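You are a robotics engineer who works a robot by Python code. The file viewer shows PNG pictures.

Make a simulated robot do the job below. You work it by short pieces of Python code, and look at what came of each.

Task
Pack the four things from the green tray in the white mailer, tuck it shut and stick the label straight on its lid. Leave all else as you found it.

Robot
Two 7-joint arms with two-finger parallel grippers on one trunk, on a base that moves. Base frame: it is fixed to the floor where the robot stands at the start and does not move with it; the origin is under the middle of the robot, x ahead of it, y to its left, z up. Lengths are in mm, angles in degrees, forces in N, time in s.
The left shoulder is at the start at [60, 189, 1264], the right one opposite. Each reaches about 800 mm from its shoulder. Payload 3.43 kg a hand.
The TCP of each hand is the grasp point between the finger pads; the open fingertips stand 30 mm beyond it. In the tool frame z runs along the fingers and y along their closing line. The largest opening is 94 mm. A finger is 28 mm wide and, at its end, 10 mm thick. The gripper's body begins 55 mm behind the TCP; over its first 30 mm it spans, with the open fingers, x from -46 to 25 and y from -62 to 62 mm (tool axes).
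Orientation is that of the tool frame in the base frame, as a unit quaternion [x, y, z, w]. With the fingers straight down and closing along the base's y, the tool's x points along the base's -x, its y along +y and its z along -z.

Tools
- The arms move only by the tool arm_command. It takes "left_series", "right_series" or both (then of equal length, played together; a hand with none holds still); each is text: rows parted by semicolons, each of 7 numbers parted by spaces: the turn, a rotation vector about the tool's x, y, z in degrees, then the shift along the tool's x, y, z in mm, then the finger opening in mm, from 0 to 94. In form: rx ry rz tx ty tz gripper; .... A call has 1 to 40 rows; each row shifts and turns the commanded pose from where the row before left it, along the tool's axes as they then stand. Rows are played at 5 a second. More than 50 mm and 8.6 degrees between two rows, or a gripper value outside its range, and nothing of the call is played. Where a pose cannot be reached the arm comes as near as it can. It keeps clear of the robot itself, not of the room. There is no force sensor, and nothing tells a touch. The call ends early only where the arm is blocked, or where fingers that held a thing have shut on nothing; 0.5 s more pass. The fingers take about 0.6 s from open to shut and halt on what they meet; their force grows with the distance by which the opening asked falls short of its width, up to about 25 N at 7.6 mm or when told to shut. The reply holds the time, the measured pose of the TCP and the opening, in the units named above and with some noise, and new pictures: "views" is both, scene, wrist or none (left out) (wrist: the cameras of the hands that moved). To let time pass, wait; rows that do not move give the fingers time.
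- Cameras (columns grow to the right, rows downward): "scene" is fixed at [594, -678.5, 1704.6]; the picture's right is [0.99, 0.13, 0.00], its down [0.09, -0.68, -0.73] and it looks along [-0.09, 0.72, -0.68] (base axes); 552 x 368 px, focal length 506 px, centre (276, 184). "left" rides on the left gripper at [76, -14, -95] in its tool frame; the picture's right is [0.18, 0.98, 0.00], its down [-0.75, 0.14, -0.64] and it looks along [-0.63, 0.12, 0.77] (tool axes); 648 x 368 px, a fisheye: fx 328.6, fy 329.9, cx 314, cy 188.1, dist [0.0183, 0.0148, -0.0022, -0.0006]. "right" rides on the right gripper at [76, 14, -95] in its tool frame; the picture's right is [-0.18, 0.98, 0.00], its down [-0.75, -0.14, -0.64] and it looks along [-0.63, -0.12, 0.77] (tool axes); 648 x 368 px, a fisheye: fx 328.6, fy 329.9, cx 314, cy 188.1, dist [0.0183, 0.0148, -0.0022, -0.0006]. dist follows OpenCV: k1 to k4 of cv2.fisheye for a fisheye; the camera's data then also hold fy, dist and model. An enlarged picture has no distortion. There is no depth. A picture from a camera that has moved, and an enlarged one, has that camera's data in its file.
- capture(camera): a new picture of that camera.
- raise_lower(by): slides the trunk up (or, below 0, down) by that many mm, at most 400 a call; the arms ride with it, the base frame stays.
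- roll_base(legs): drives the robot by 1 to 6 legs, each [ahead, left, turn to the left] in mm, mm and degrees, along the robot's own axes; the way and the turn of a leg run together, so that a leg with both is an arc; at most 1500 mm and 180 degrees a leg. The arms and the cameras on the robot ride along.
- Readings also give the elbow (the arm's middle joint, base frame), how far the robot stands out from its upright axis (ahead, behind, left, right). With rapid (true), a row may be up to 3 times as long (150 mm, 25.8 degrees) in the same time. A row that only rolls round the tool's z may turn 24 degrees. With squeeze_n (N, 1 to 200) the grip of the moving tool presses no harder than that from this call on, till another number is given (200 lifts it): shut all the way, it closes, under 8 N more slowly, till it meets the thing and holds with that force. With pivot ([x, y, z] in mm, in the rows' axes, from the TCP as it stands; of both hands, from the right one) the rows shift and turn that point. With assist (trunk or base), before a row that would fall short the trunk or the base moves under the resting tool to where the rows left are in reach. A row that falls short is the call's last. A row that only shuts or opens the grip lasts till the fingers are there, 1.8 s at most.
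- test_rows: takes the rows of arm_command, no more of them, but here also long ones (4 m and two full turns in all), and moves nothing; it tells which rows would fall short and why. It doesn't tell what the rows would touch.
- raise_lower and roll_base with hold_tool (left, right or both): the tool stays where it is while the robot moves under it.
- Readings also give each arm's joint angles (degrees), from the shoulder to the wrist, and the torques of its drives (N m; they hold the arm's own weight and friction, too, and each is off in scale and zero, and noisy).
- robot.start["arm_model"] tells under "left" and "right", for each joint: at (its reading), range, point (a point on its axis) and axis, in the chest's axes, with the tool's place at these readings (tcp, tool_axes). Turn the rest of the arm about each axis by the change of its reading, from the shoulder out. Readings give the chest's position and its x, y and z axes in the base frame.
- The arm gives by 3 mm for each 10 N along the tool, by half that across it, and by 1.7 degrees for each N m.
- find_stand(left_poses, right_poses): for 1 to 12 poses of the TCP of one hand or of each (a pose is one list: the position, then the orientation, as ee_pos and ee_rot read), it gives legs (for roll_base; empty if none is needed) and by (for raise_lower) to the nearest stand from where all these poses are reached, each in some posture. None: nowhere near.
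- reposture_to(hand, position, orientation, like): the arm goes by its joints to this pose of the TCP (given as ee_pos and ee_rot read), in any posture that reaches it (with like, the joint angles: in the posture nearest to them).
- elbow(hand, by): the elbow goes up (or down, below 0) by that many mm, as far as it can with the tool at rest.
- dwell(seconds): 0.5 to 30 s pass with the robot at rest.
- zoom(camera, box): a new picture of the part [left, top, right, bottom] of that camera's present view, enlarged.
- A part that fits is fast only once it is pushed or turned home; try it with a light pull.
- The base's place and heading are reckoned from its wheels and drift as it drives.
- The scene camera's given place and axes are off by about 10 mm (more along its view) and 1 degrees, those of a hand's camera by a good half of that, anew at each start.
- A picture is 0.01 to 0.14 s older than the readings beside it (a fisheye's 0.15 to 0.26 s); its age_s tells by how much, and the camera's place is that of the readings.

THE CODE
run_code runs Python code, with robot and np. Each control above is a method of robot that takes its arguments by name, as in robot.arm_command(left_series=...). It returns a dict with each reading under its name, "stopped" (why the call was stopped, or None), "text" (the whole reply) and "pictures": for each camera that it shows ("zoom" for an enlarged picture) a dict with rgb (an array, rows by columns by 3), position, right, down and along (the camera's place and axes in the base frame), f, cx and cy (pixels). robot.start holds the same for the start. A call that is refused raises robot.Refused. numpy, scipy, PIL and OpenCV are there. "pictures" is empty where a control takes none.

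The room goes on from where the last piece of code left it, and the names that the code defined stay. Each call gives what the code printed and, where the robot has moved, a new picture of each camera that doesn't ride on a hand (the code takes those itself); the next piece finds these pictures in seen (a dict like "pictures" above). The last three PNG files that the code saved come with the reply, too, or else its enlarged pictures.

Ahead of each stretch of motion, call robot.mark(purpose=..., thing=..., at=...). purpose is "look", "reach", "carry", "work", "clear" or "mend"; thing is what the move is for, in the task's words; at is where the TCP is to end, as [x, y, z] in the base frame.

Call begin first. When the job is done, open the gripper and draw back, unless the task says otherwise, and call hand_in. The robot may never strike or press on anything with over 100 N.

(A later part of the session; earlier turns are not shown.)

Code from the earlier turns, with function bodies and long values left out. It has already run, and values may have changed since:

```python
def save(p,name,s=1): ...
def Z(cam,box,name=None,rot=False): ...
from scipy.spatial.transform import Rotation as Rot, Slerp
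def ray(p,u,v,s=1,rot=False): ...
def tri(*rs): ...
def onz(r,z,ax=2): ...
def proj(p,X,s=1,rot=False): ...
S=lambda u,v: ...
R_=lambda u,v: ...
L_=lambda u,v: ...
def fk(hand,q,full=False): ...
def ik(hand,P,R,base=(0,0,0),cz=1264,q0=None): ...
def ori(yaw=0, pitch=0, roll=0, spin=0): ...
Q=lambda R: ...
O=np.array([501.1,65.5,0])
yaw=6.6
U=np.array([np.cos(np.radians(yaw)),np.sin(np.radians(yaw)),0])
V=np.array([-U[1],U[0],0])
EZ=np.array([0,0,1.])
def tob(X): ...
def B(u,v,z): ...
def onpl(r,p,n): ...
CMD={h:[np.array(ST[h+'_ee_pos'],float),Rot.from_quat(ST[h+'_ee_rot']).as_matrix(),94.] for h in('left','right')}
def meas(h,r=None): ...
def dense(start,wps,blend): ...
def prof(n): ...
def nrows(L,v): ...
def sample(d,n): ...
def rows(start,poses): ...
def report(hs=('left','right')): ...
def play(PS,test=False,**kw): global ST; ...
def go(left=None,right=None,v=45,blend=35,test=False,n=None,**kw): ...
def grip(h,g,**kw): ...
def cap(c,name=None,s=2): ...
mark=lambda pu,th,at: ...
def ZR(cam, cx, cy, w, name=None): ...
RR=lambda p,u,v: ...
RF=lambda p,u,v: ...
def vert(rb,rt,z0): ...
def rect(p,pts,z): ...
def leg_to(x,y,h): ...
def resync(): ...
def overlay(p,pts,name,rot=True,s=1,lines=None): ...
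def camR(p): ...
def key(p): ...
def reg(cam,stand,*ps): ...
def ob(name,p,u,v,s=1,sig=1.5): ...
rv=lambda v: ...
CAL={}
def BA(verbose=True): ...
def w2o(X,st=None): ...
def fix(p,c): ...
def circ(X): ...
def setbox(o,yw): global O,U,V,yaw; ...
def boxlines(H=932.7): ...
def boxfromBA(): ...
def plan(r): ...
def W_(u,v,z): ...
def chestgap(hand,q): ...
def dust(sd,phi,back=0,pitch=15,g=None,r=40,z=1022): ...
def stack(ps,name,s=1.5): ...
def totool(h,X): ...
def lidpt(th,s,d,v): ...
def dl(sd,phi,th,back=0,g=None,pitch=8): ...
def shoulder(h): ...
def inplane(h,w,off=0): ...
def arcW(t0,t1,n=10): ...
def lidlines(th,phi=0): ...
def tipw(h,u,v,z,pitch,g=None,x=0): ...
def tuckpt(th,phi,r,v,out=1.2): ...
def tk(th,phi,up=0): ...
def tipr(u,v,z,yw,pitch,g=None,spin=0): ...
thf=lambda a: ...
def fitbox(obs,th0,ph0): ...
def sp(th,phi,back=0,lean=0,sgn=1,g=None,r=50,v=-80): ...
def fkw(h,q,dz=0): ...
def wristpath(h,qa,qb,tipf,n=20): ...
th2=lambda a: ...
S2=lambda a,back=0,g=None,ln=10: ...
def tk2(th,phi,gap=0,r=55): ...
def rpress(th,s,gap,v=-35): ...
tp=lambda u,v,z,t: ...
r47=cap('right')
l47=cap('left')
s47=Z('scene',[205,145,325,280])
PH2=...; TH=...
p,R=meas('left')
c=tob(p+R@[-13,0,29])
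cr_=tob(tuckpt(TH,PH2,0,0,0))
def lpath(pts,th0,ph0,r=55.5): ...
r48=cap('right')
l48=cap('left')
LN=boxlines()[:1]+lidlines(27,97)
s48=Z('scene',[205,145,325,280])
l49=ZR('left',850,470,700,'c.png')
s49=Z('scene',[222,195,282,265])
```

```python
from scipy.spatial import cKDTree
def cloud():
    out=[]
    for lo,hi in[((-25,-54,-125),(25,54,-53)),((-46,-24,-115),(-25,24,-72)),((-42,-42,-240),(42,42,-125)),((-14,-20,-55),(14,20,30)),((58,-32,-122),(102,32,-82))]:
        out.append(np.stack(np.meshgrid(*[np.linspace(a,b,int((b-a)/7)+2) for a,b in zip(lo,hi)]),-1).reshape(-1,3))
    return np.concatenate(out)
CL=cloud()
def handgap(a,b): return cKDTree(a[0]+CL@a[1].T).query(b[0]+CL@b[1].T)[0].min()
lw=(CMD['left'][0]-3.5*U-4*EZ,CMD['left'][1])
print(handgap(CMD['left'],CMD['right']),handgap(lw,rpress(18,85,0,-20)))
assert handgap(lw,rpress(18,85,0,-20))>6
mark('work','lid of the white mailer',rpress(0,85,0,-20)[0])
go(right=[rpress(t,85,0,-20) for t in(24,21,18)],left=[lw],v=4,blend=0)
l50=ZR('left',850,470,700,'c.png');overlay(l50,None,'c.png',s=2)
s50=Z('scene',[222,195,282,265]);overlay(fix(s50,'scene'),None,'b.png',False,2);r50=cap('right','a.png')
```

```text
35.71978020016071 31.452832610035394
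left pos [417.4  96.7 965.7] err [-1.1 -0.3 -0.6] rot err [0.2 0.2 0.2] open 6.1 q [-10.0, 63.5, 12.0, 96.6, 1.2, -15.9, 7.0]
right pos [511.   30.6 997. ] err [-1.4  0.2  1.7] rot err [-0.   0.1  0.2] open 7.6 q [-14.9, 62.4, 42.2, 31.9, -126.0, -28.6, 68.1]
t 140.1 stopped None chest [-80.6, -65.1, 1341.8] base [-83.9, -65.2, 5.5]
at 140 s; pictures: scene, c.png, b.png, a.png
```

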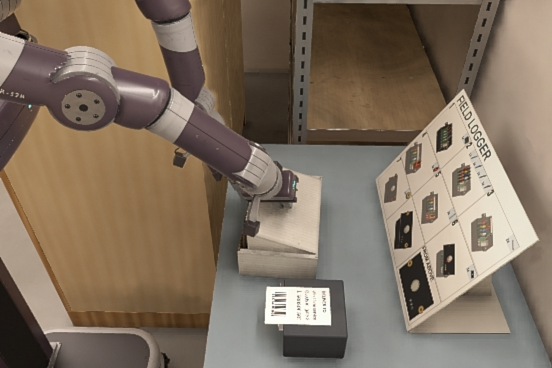

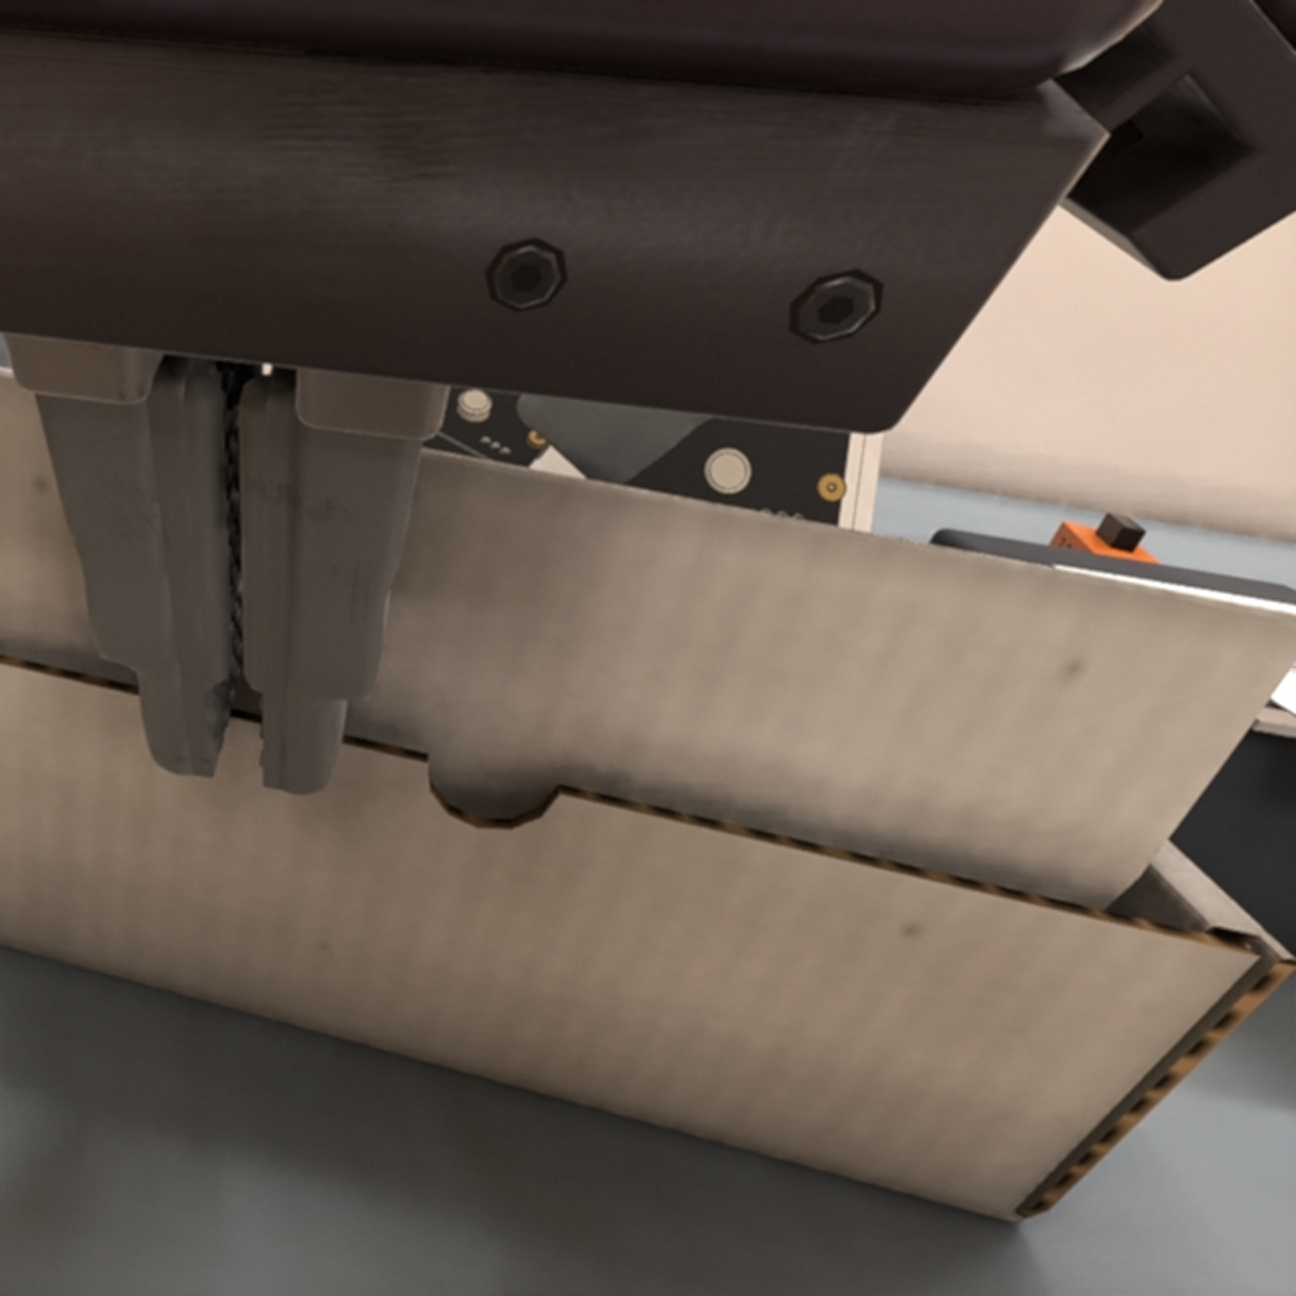

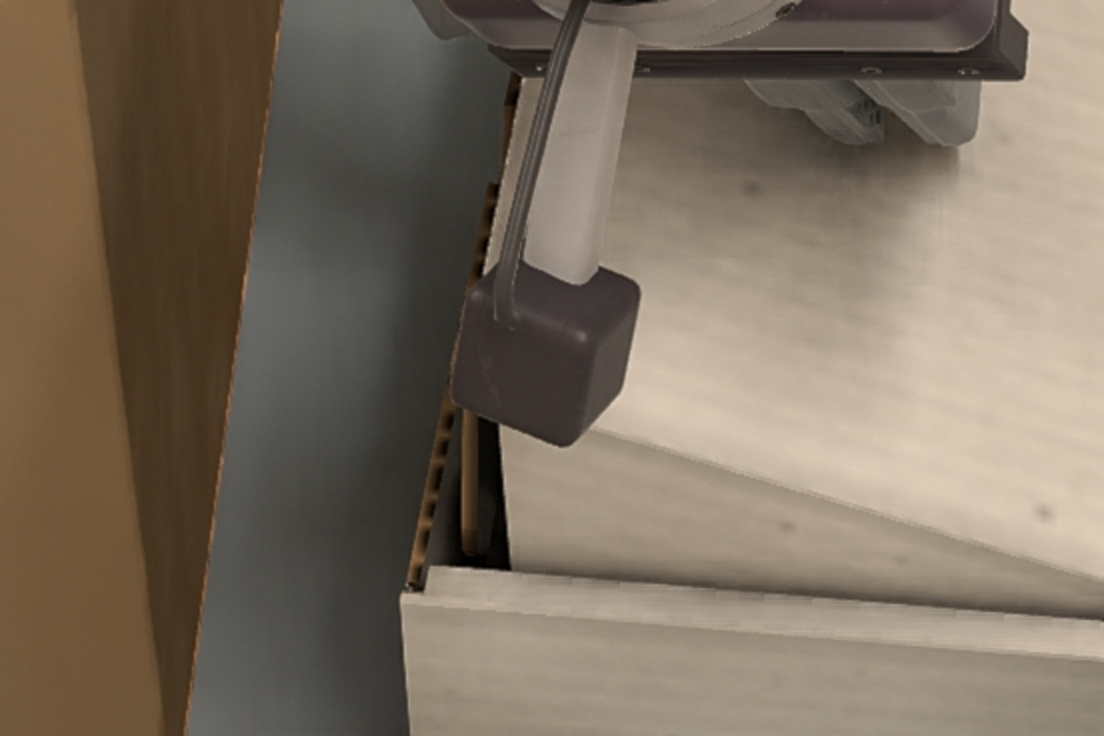

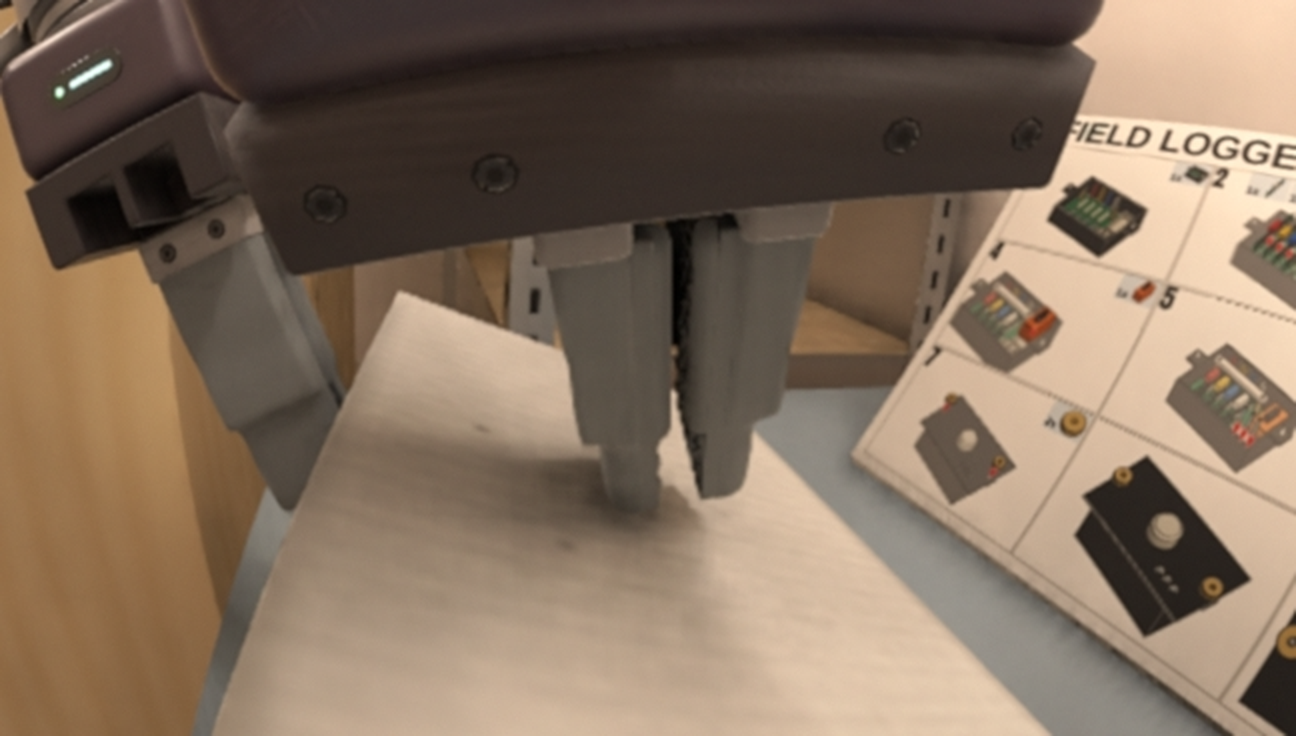

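```python
go(right=[rpress(t,85,-2*(1-t/18),-20) for t in(15,12,9,6,3,0)],left=[(CMD['left'][0]-22*U+10*EZ,None)],v=5,blend=0)
l51=ZR('left',800,470,740);overlay(l51,None,'c.png',s=2)
s51=Z('scene',[222,165,330,285]);overlay(fix(s51,'scene'),None,'b.png',False,2);r51=cap('right','a.png')
```

```text
left pos [396.5  95.4 976.3] err [ 0.  -1.2  0. ] rot err [0.1 0.  0.5] open 6.1 q [-10.4, 59.8, 14.2, 101.8, 1.6, -19.8, 7.1]
right pos [506.6  30.1 969.3] err [-0.5 -0.2  2.1] rot err [-0.   0.2  0.1] open 7.9 q [-15.1, 67.2, 41.6, 29.2, -123.8, -27.7, 65.8]
t 142.2 stopped None chest [-80.1, -65.1, 1341.8] base [-83.9, -65.2, 5.5]
at 142 s; pictures: scene, c.png, b.png, a.png
```

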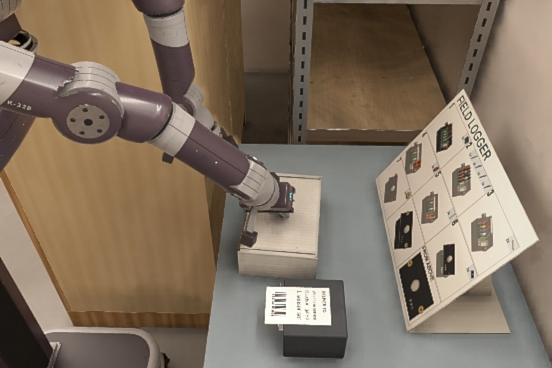

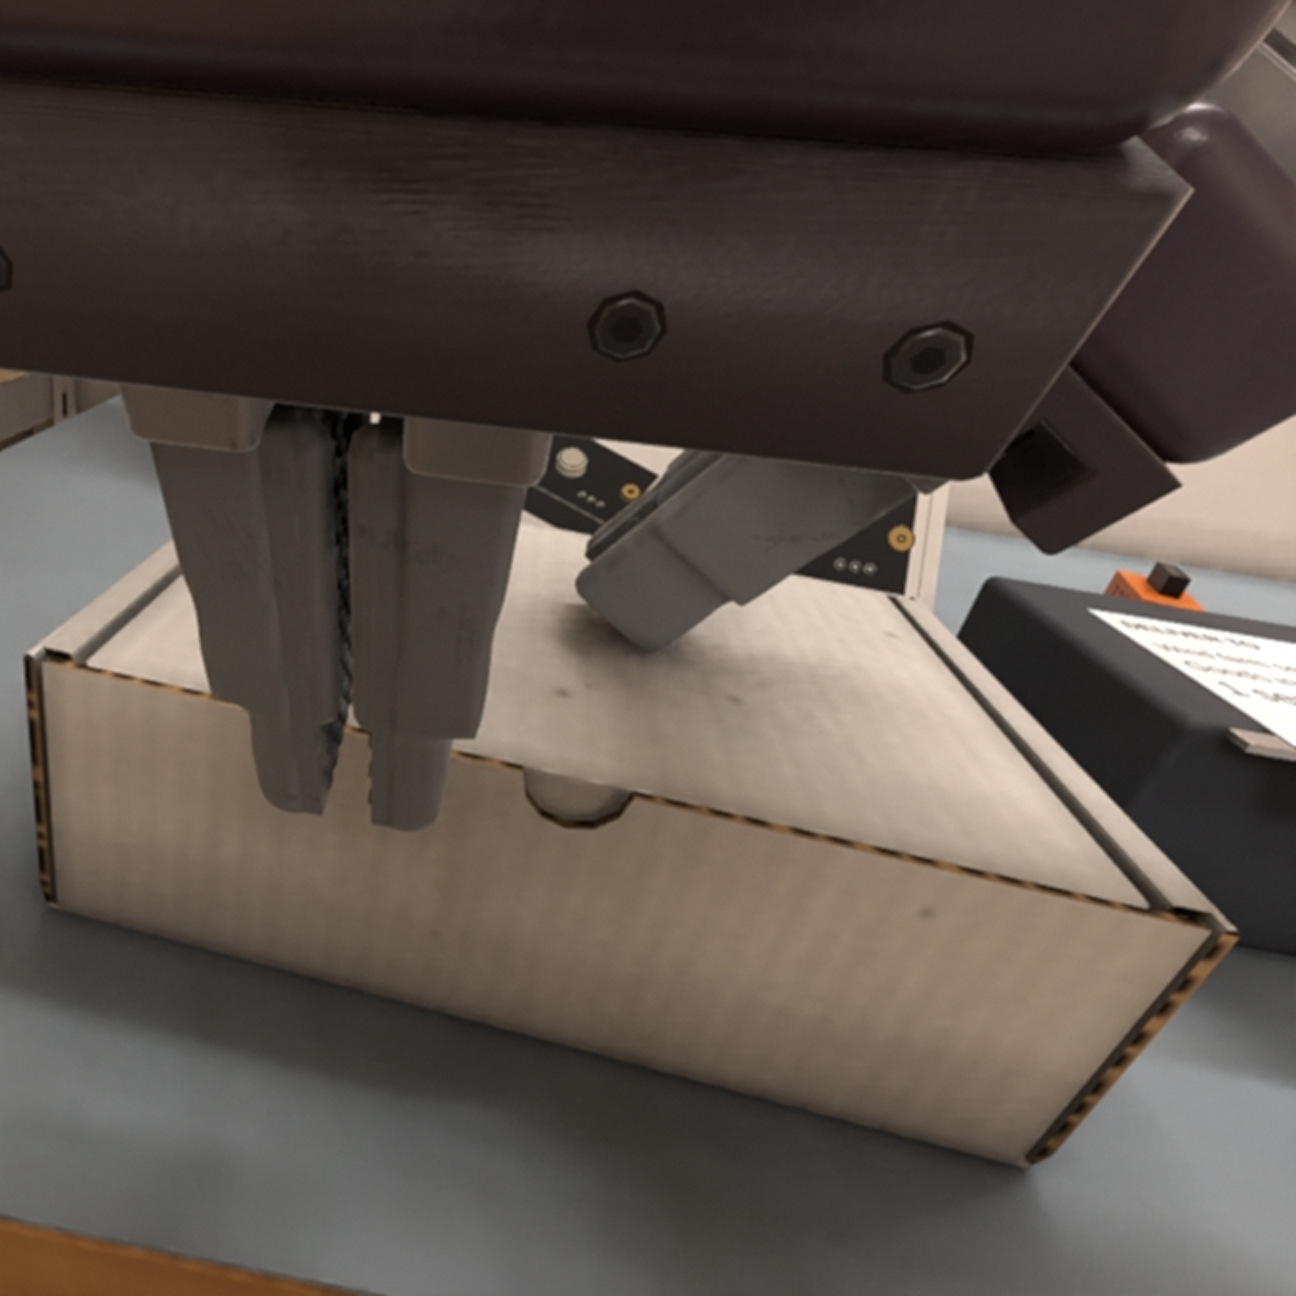

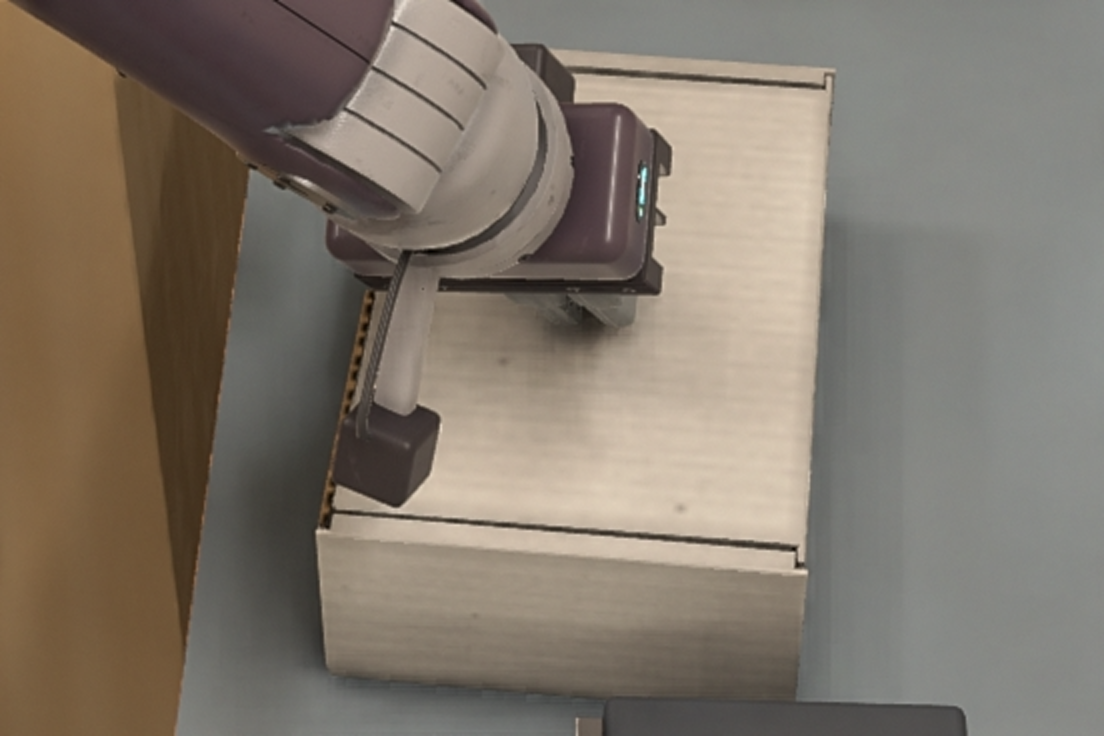

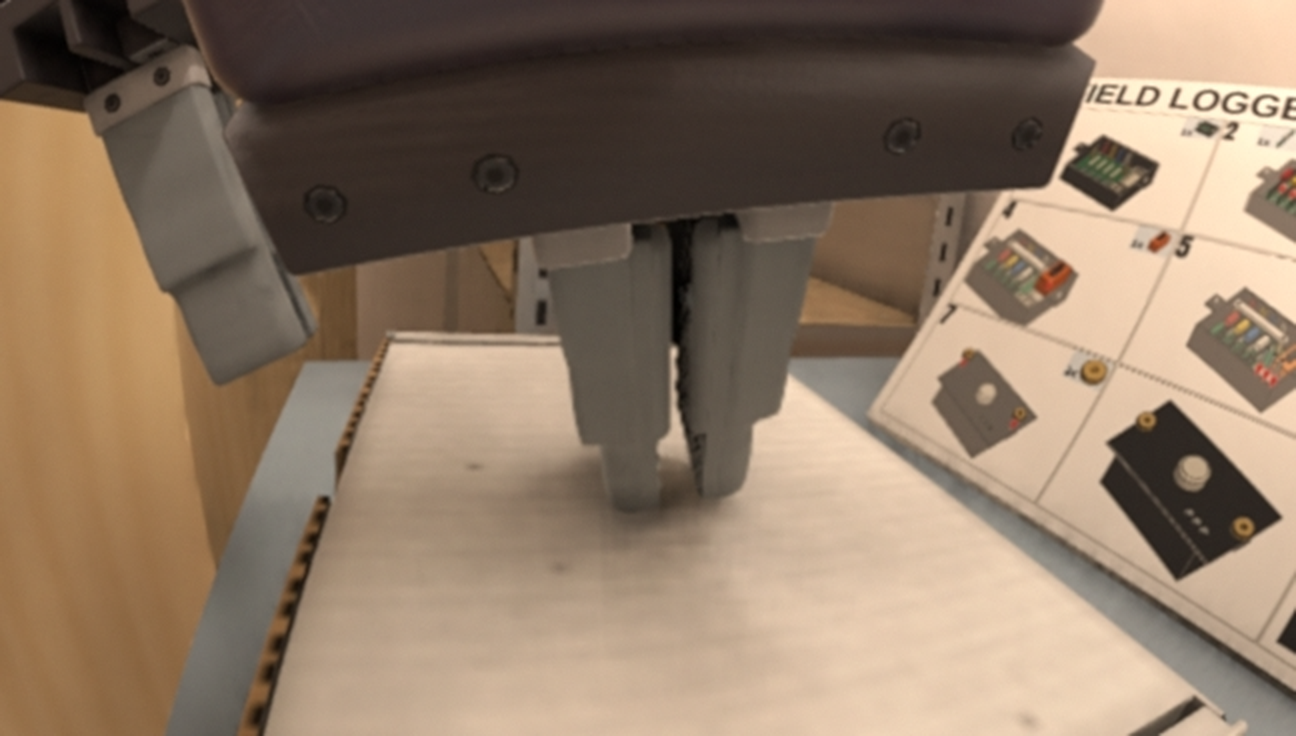

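```python
fitbox([('FLT','left',l51,23,657),('FRT','left',l51,1242,934),('FLB','left',l51,42,905),('FRB','left',l51,1040,1166),('FRT','scene',s51,316,529),('BRT','scene',s51,807,569),('BLT','scene',s51,835,69)],0,90)
LB=np.array([w2o(CAL['X'][k]) for k in('L1','L2','L3','L4')]);d=LB[0]+LB[1]-LB[2]-LB[3];lyaw=np.degrees(np.arctan2(d[1],d[0]));LU=rv([0,0,lyaw])[:,0];LV=rv([0,0,lyaw])[:,1];LE=(LB[2]+LB[3])/2;print(LB,lyaw,LE)
def pick(dlt,depth,dz=0,g=None):
    R=ori(lyaw+dlt,90,0,90);return (LE+depth*LU+dz*EZ-30*R[:,2],R,g)
def place(dlt,depth,tilt,hgt,v=0,du=0):
    Rl=rv([0,0,yaw])@rv([0,tilt,0]);R=Rl@ori(dlt,90,0,90);return (B(1-57.3+du,v,hgt)+Rl@[depth,0,0]-30*R[:,2],R,None)
p_,R_r,_=CMD['right']
def topick(dlt):
    e=pick(dlt,-22,0,26);Rm=Slerp([0,1],Rot.from_matrix([R_r,e[1]]));R1=Rm(0.45).as_matrix();R2=Rm(0.8).as_matrix()
    return [(p_+28*EZ-5*V,R_r),(B(-45,-140,975)-30*R1[:,2],R1),(LE-30*LU+15*LV+18*EZ-30*R2[:,2],R2,26),e]
for dlt in(15,25,35):
    print(dlt,end=' ');go(right=topick(dlt)+[pick(dlt,15),pick(dlt,-10,30),place(dlt,15,8,975),place(dlt,15,8,952),place(dlt,15,8,952,0,-25)],test=True,blend=5,v=49,n=40)
```

```text
[512.58, 56.44, 1.04, 0.0, 90.0] [1.2 1.4 1.4 2.  0.6 0.4 0.3]
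[[ 618.3 -130.   932.5]
 [ 625.  -206.4  932.2]
 [ 511.  -216.5  931.5]
 [ 504.1 -140.2  931.8]] 5.084497803781892 [ 507.6 -178.4  931.7]
15 every row is in reach
25 every row is in reach
35 every row is in reach
at 142 s; pictures: scene
```

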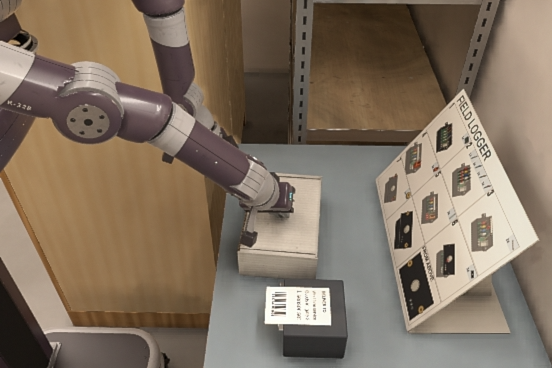

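```python
DL=15
def envgap(pose):
    X=pose[0]+CL@pose[1].T
    def bx(Y,lo,hi): return np.linalg.norm(np.maximum(np.maximum(lo-Y,Y-hi),0),axis=1).min()
    Yb=np.c_[(X-O)@U,(X-O)@V,X[:,2]];Yl=np.c_[(X-LE)@LU,(X-LE)@LV,X[:,2]]
    return np.array([bx(Yb,[-78,-120,0],[78,120,935]),bx(Yl,[0,-39,930],[115,39,933]),bx(Yl,[29,-58,0],[145,58,932]),bx(Yl,[-110,-900,0],[600,560,859]),bx(Yl,[-60,-290,0],[60,-140,915])])
wr=topick(DL);wl=[tipw('left',-85,58,985,22),tipw('left',5,75,1000,16)]
a=sample(dense(CMD['right'],wr,22),24);b=sample(dense(CMD['left'],wl,22),24)
print(np.array([envgap(x) for x in a[2:]]).min(0),min(handgap(x,y) for x,y in zip(a,b)))
assert np.array([envgap(x) for x in a[2:]]).min()>8
mark('reach','label',pick(DL,16)[0])
go(right=wr,left=wl,blend=22)
r52=cap('right','a.png');l52=cap('left','c.png');s52=Z('scene',[200,165,360,368]);overlay(s52,None,'b.png',False,2)
```

```text
[20.  18.4 47.4 18.7 45.5] 44.033444406046875
left pos [ 509.   129.1 1028.6] err [ 1.1 -2.4 -0.2] rot err [ 0.  -0.4  0. ] open 6.1 q [-5.7, 67.1, 2.1, 75.9, -0.3, 18.4, 1.3]
right pos [ 458.4 -191.   932.8] err [ 0.9 -0.4  1.1] rot err [-0.1  0.   0. ] open 26.0 q [8.4, 86.2, 63.9, 24.7, -22.8, -85.2, -88.0]
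t 146.9 stopped None chest [-79.7, -65.8, 1343.8] base [-83.9, -65.2, 5.5]
at 147 s; pictures: scene, a.png, c.png, b.png
```

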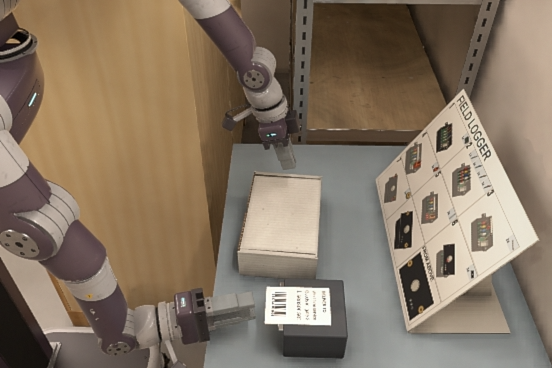

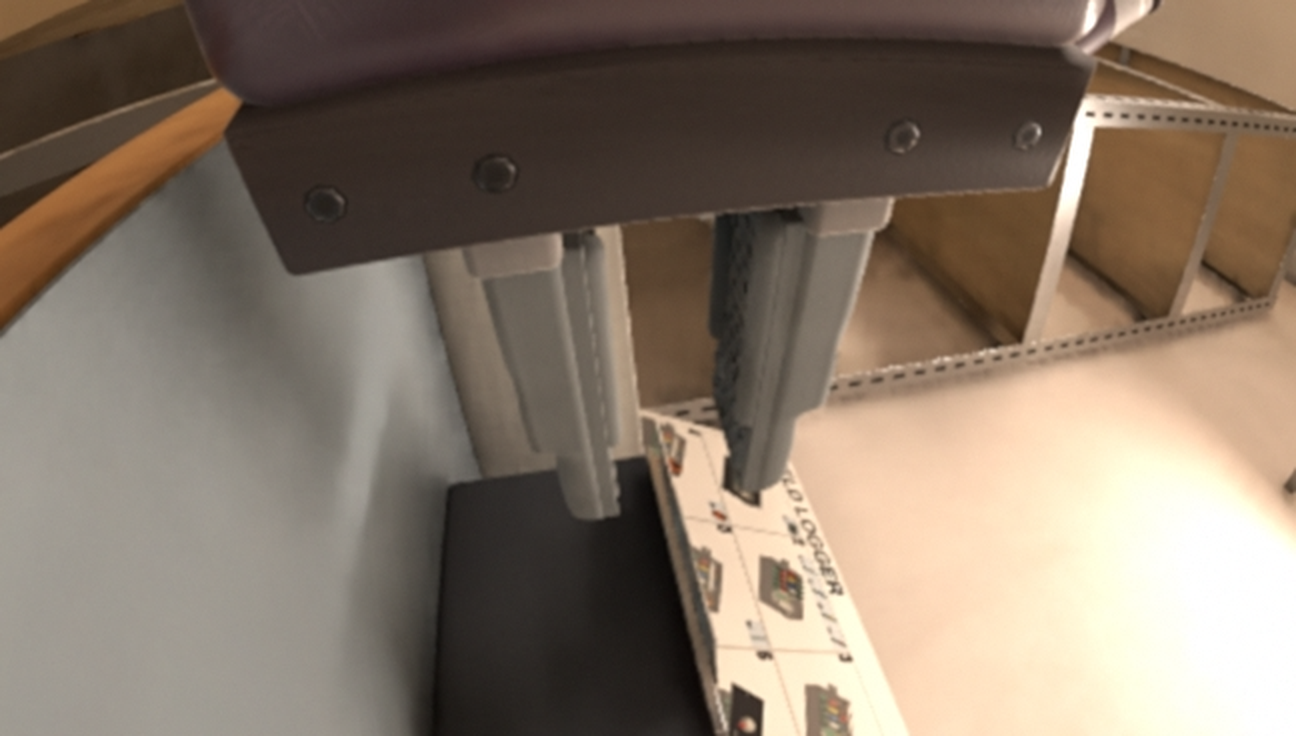

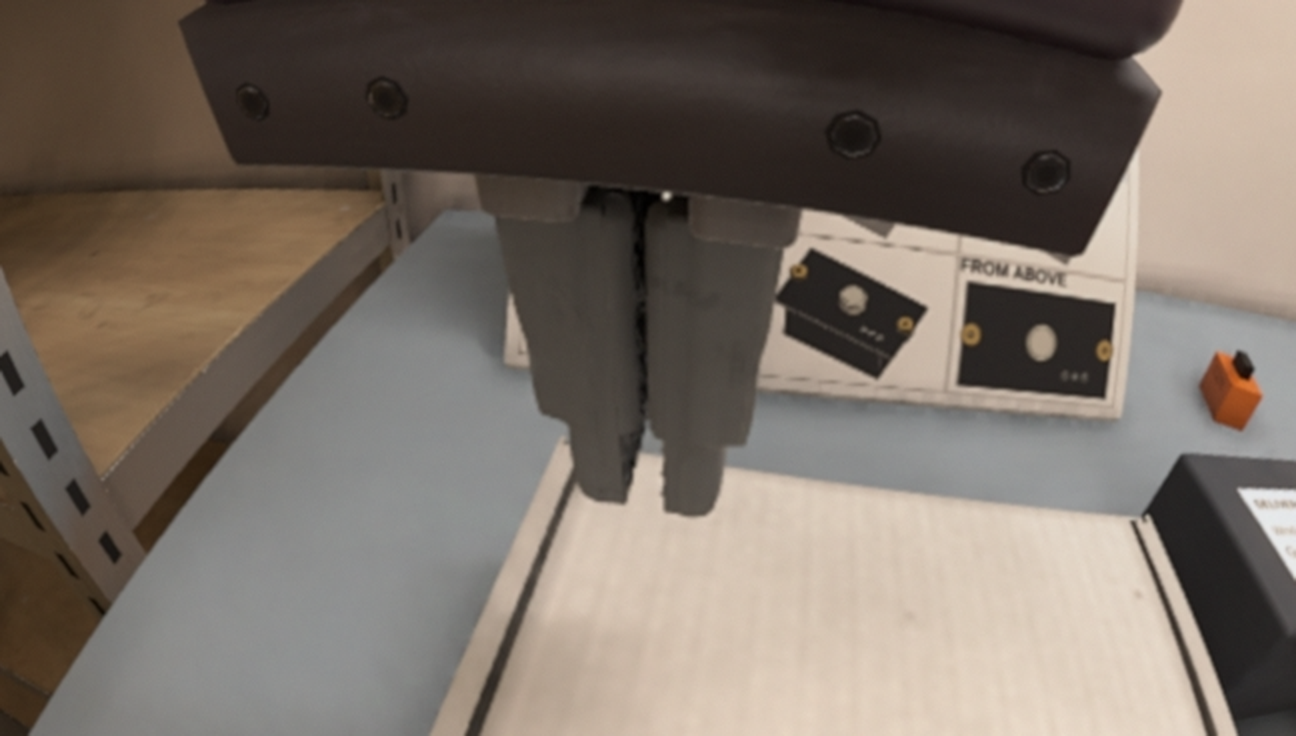

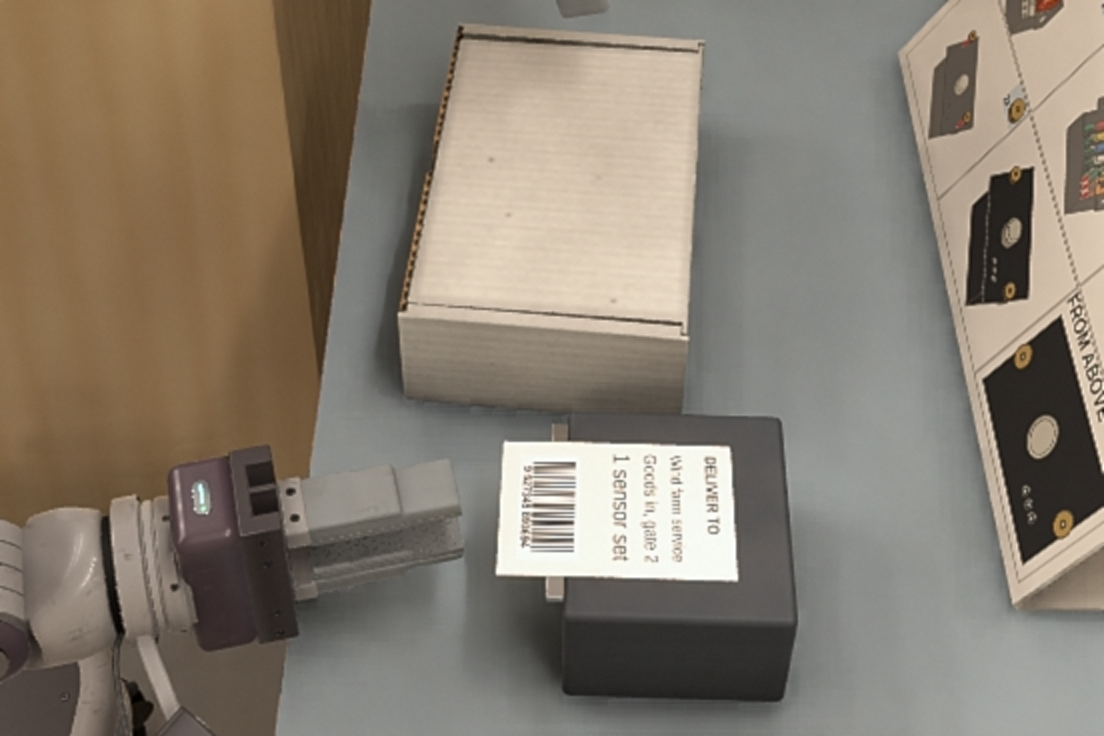

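```python
r53=ZR('right',690,580,300);overlay(fix(r53,'right'),[LB[2],LB[3]],'a.png',s=2)
```

```text
at 147 s; pictures: a.png
```

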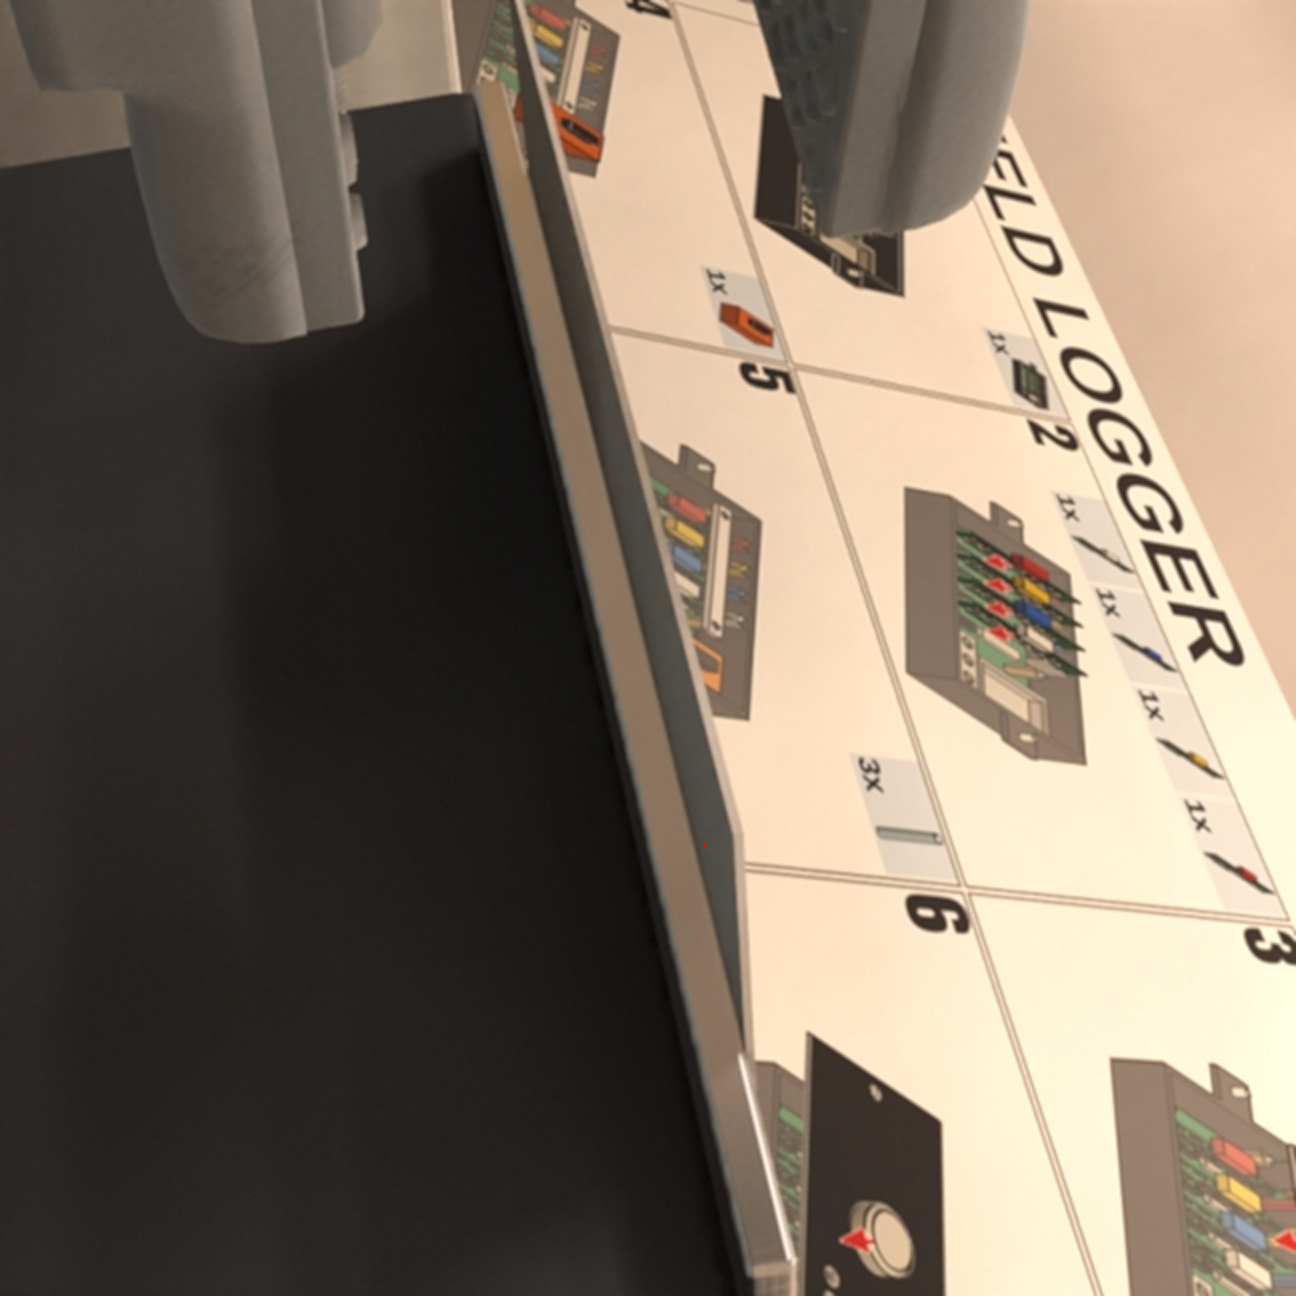

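```python
print(tri(RF(fix(r53,'right'),740,830),(LB[2],EZ)))
mark('reach','label',pick(DL,15,1.6)[0])
go(right=[pick(DL,15,1.6,14)],v=14)
grip('right',0,squeeze_n=200)
PG=meas('right');s54=Z('scene',[230,255,360,368]);overlay(s54,None,'c.png',False,2)
mark('carry','label',place(DL,15,8,952)[0])
go(right=[pick(DL,3,9)],v=5)
r55=cap('right','a.png');s55=Z('scene',[230,255,360,368]);overlay(s55,None,'b.png',False,2)
```

```text
(array([ 510.9, -216.4,  933.6]), array([0.2, 0.2]))
right pos [ 493.4 -188.1  934.3] err [-0.9 -0.8  1. ] rot err [ 0.1 -0.   0. ] open 13.7 q [7.6, 89.8, 57.0, 22.1, -22.3, -79.9, -85.8]
t 147.9 stopped None chest [-79.4, -65.7, 1343.8] base [-83.9, -65.2, 5.5]
right pos [ 493.2 -187.8  935.3] err [-1.1 -0.5  2. ] rot err [ 0.1 -0.2 -0.1] open 0.5 q [7.7, 89.4, 57.2, 22.2, -22.3, -80.0, -85.8]
t 148.5 stopped None chest [-80.2, -65.6, 1343.8] base [-83.9, -65.2, 5.5]
right pos [ 481.8 -189.4  940.9] err [-0.6 -1.   0.2] rot err [ 0.1  0.1 -0.2] open 0.5 q [8.1, 85.5, 61.3, 24.5, -22.6, -82.0, -86.6]
t 149.6 stopped None chest [-79.4, -65.7, 1343.8] base [-83.9, -65.2, 5.5]
at 150 s; pictures: scene, c.png, a.png, b.png
```

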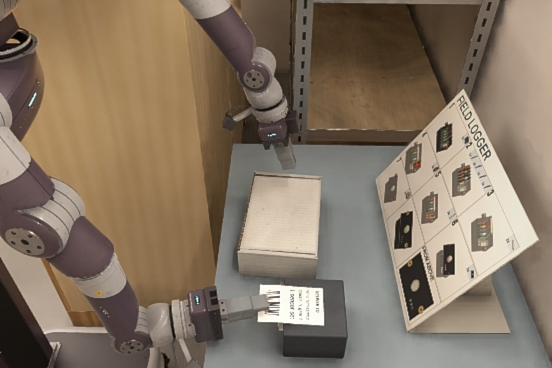

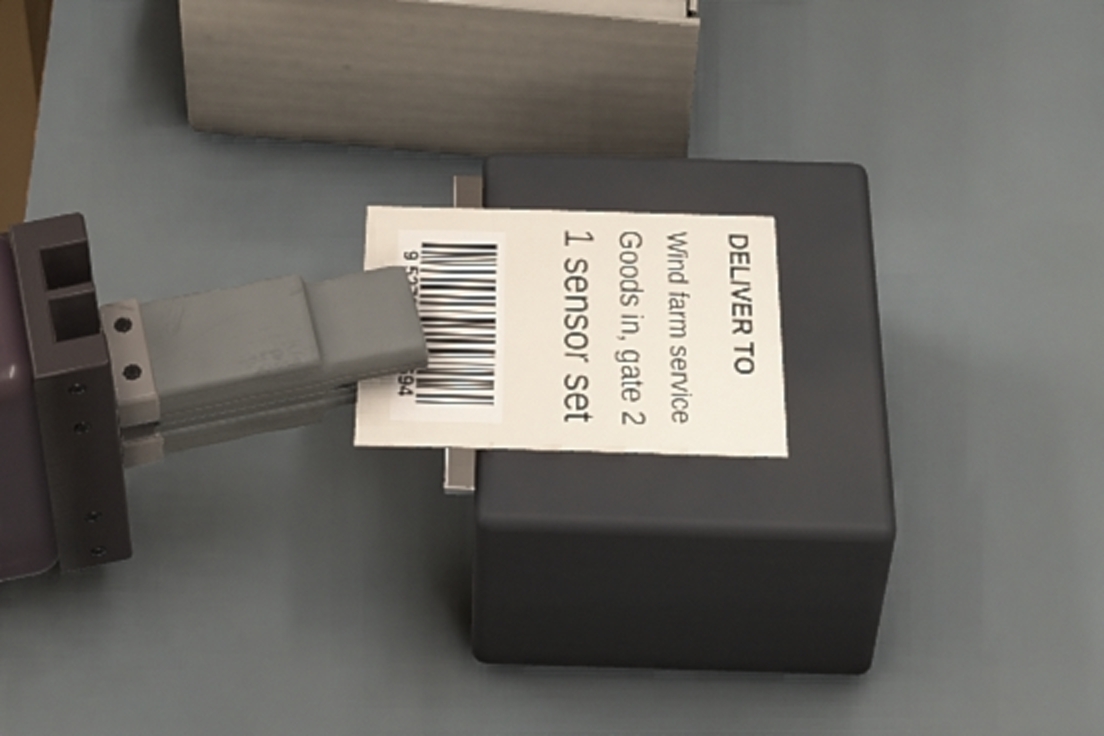

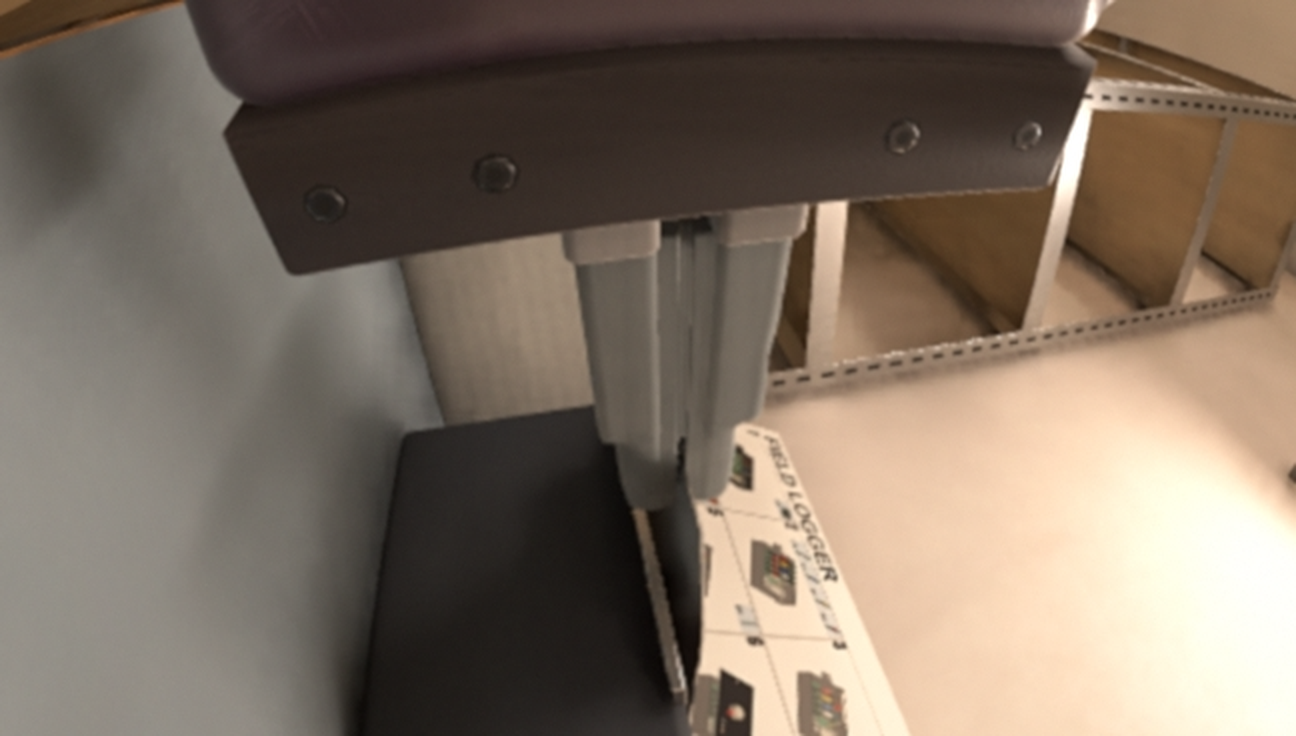

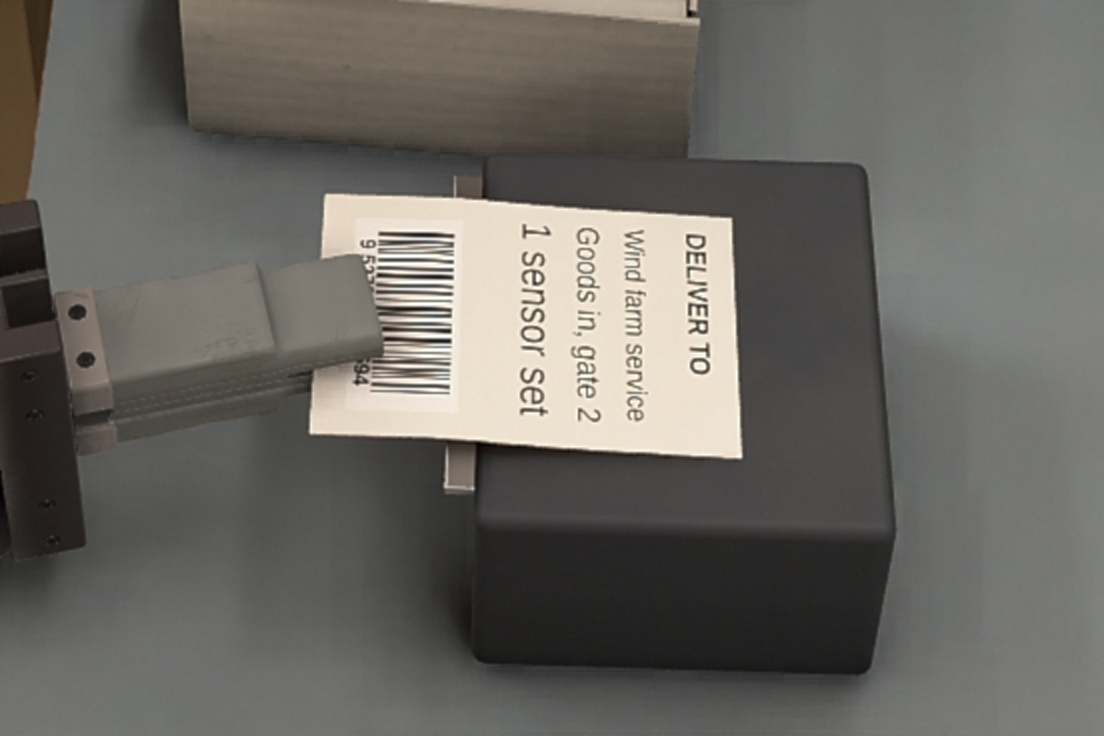

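```python
go(right=[pick(DL,-15,62)],v=22)
r56=cap('right','a.png');s56=Z('scene',[215,235,360,368]);overlay(s56,None,'b.png',False,2)
```

```text
right pos [ 463.7 -190.8  993.3] err [-0.7 -0.8 -0.4] rot err [-0.   0.1 -0. ] open 0.5 q [8.3, 66.5, 74.6, 34.7, -22.6, -86.0, -88.3]
t 150.7 stopped None chest [-80.0, -65.7, 1343.8] base [-83.9, -65.2, 5.5]
at 151 s; pictures: scene, a.png, b.png
```

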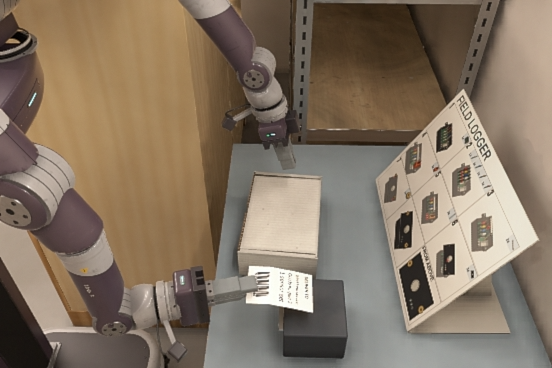

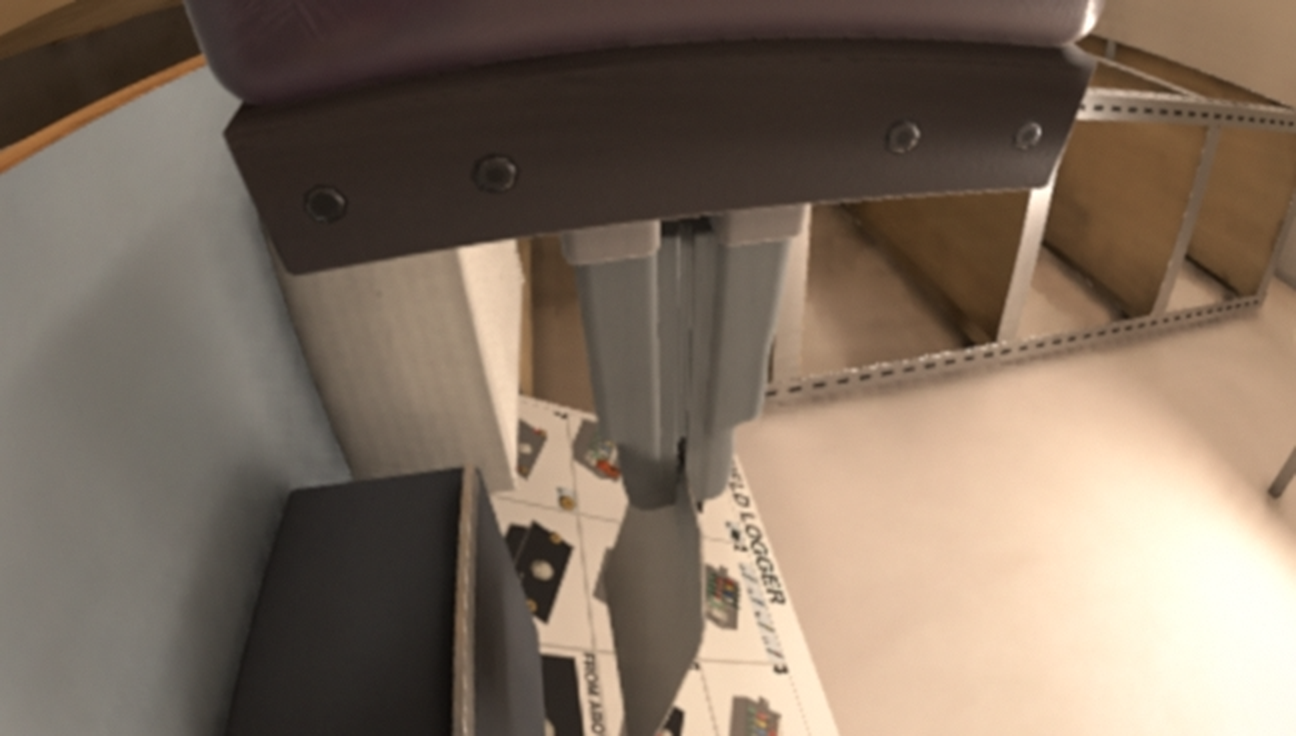

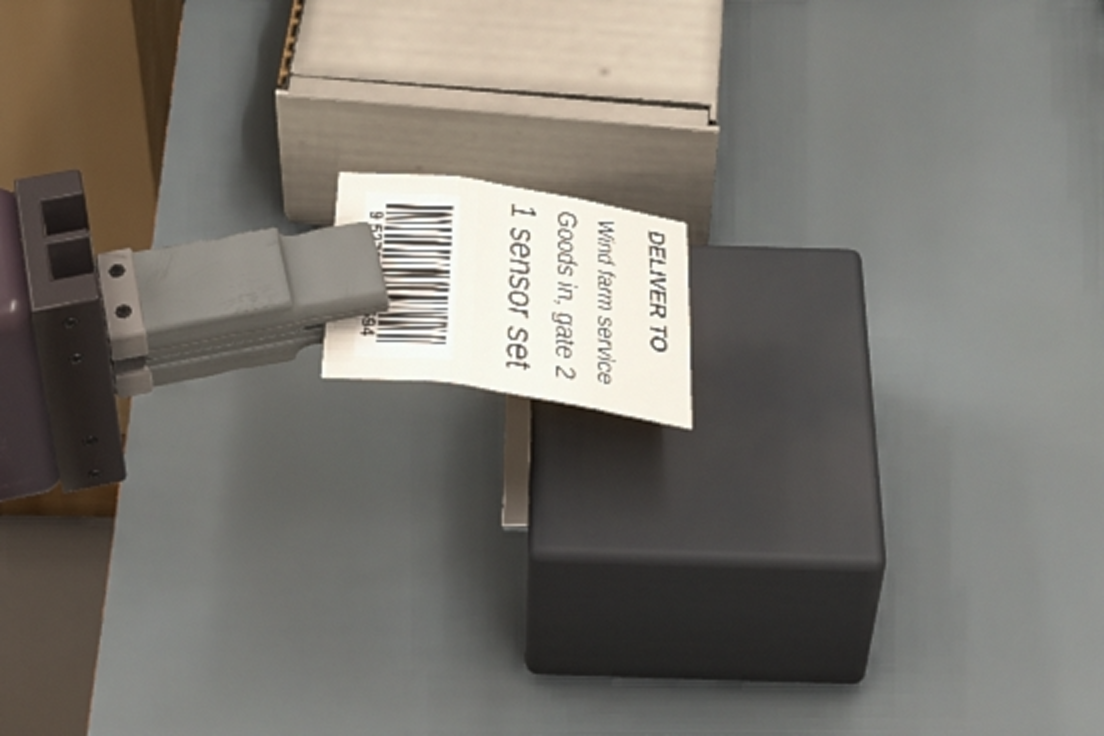

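```python
fitbox([('FLT','left',l51,23,657),('FRT','left',l51,1242,934),('FLB','left',l51,42,905),('FRB','left',l51,1040,1166),('FRT','scene',s52,398,314),('BRT','scene',s52,690,336),('BLT','scene',s52,704,40),('FLT','scene',s52,458,24),('BLT','left',l52,561,437),('BRT','left',l52,1151,516)],0,90)
hv=place(DL,15,0,976,0,2)
go(right=[hv,place(DL,15,13,953),place(DL,15,13,953,0,-25)],test=True,blend=0)
mark('carry','label',place(DL,15,13,953)[0])
go(right=[(hv[0]-60*V+15*EZ,hv[1]),hv],v=36)
r57=cap('right','a.png');l57=cap('left','c.png');s57=Z('scene',[215,160,345,280]);overlay(s57,None,'b.png',False,2)
```

```text
[512.45, 55.78, 0.96, 0.0, 90.0] [1.6 1.2 1.9 1.8 0.4 1.2 0.6 0.8 0.8 1.7]
every row is in reach
right pos [444.   46.  976.1] err [-0.3 -0.9  0.1] rot err [ 0.   0.2 -0. ] open 0.5 q [-37.9, 80.7, 57.4, 26.4, 28.5, -76.3, -97.2]
t 153.5 stopped None chest [-79.9, -64.8, 1343.2] base [-83.9, -65.2, 5.5]
at 154 s; pictures: scene, a.png, c.png, b.png
```

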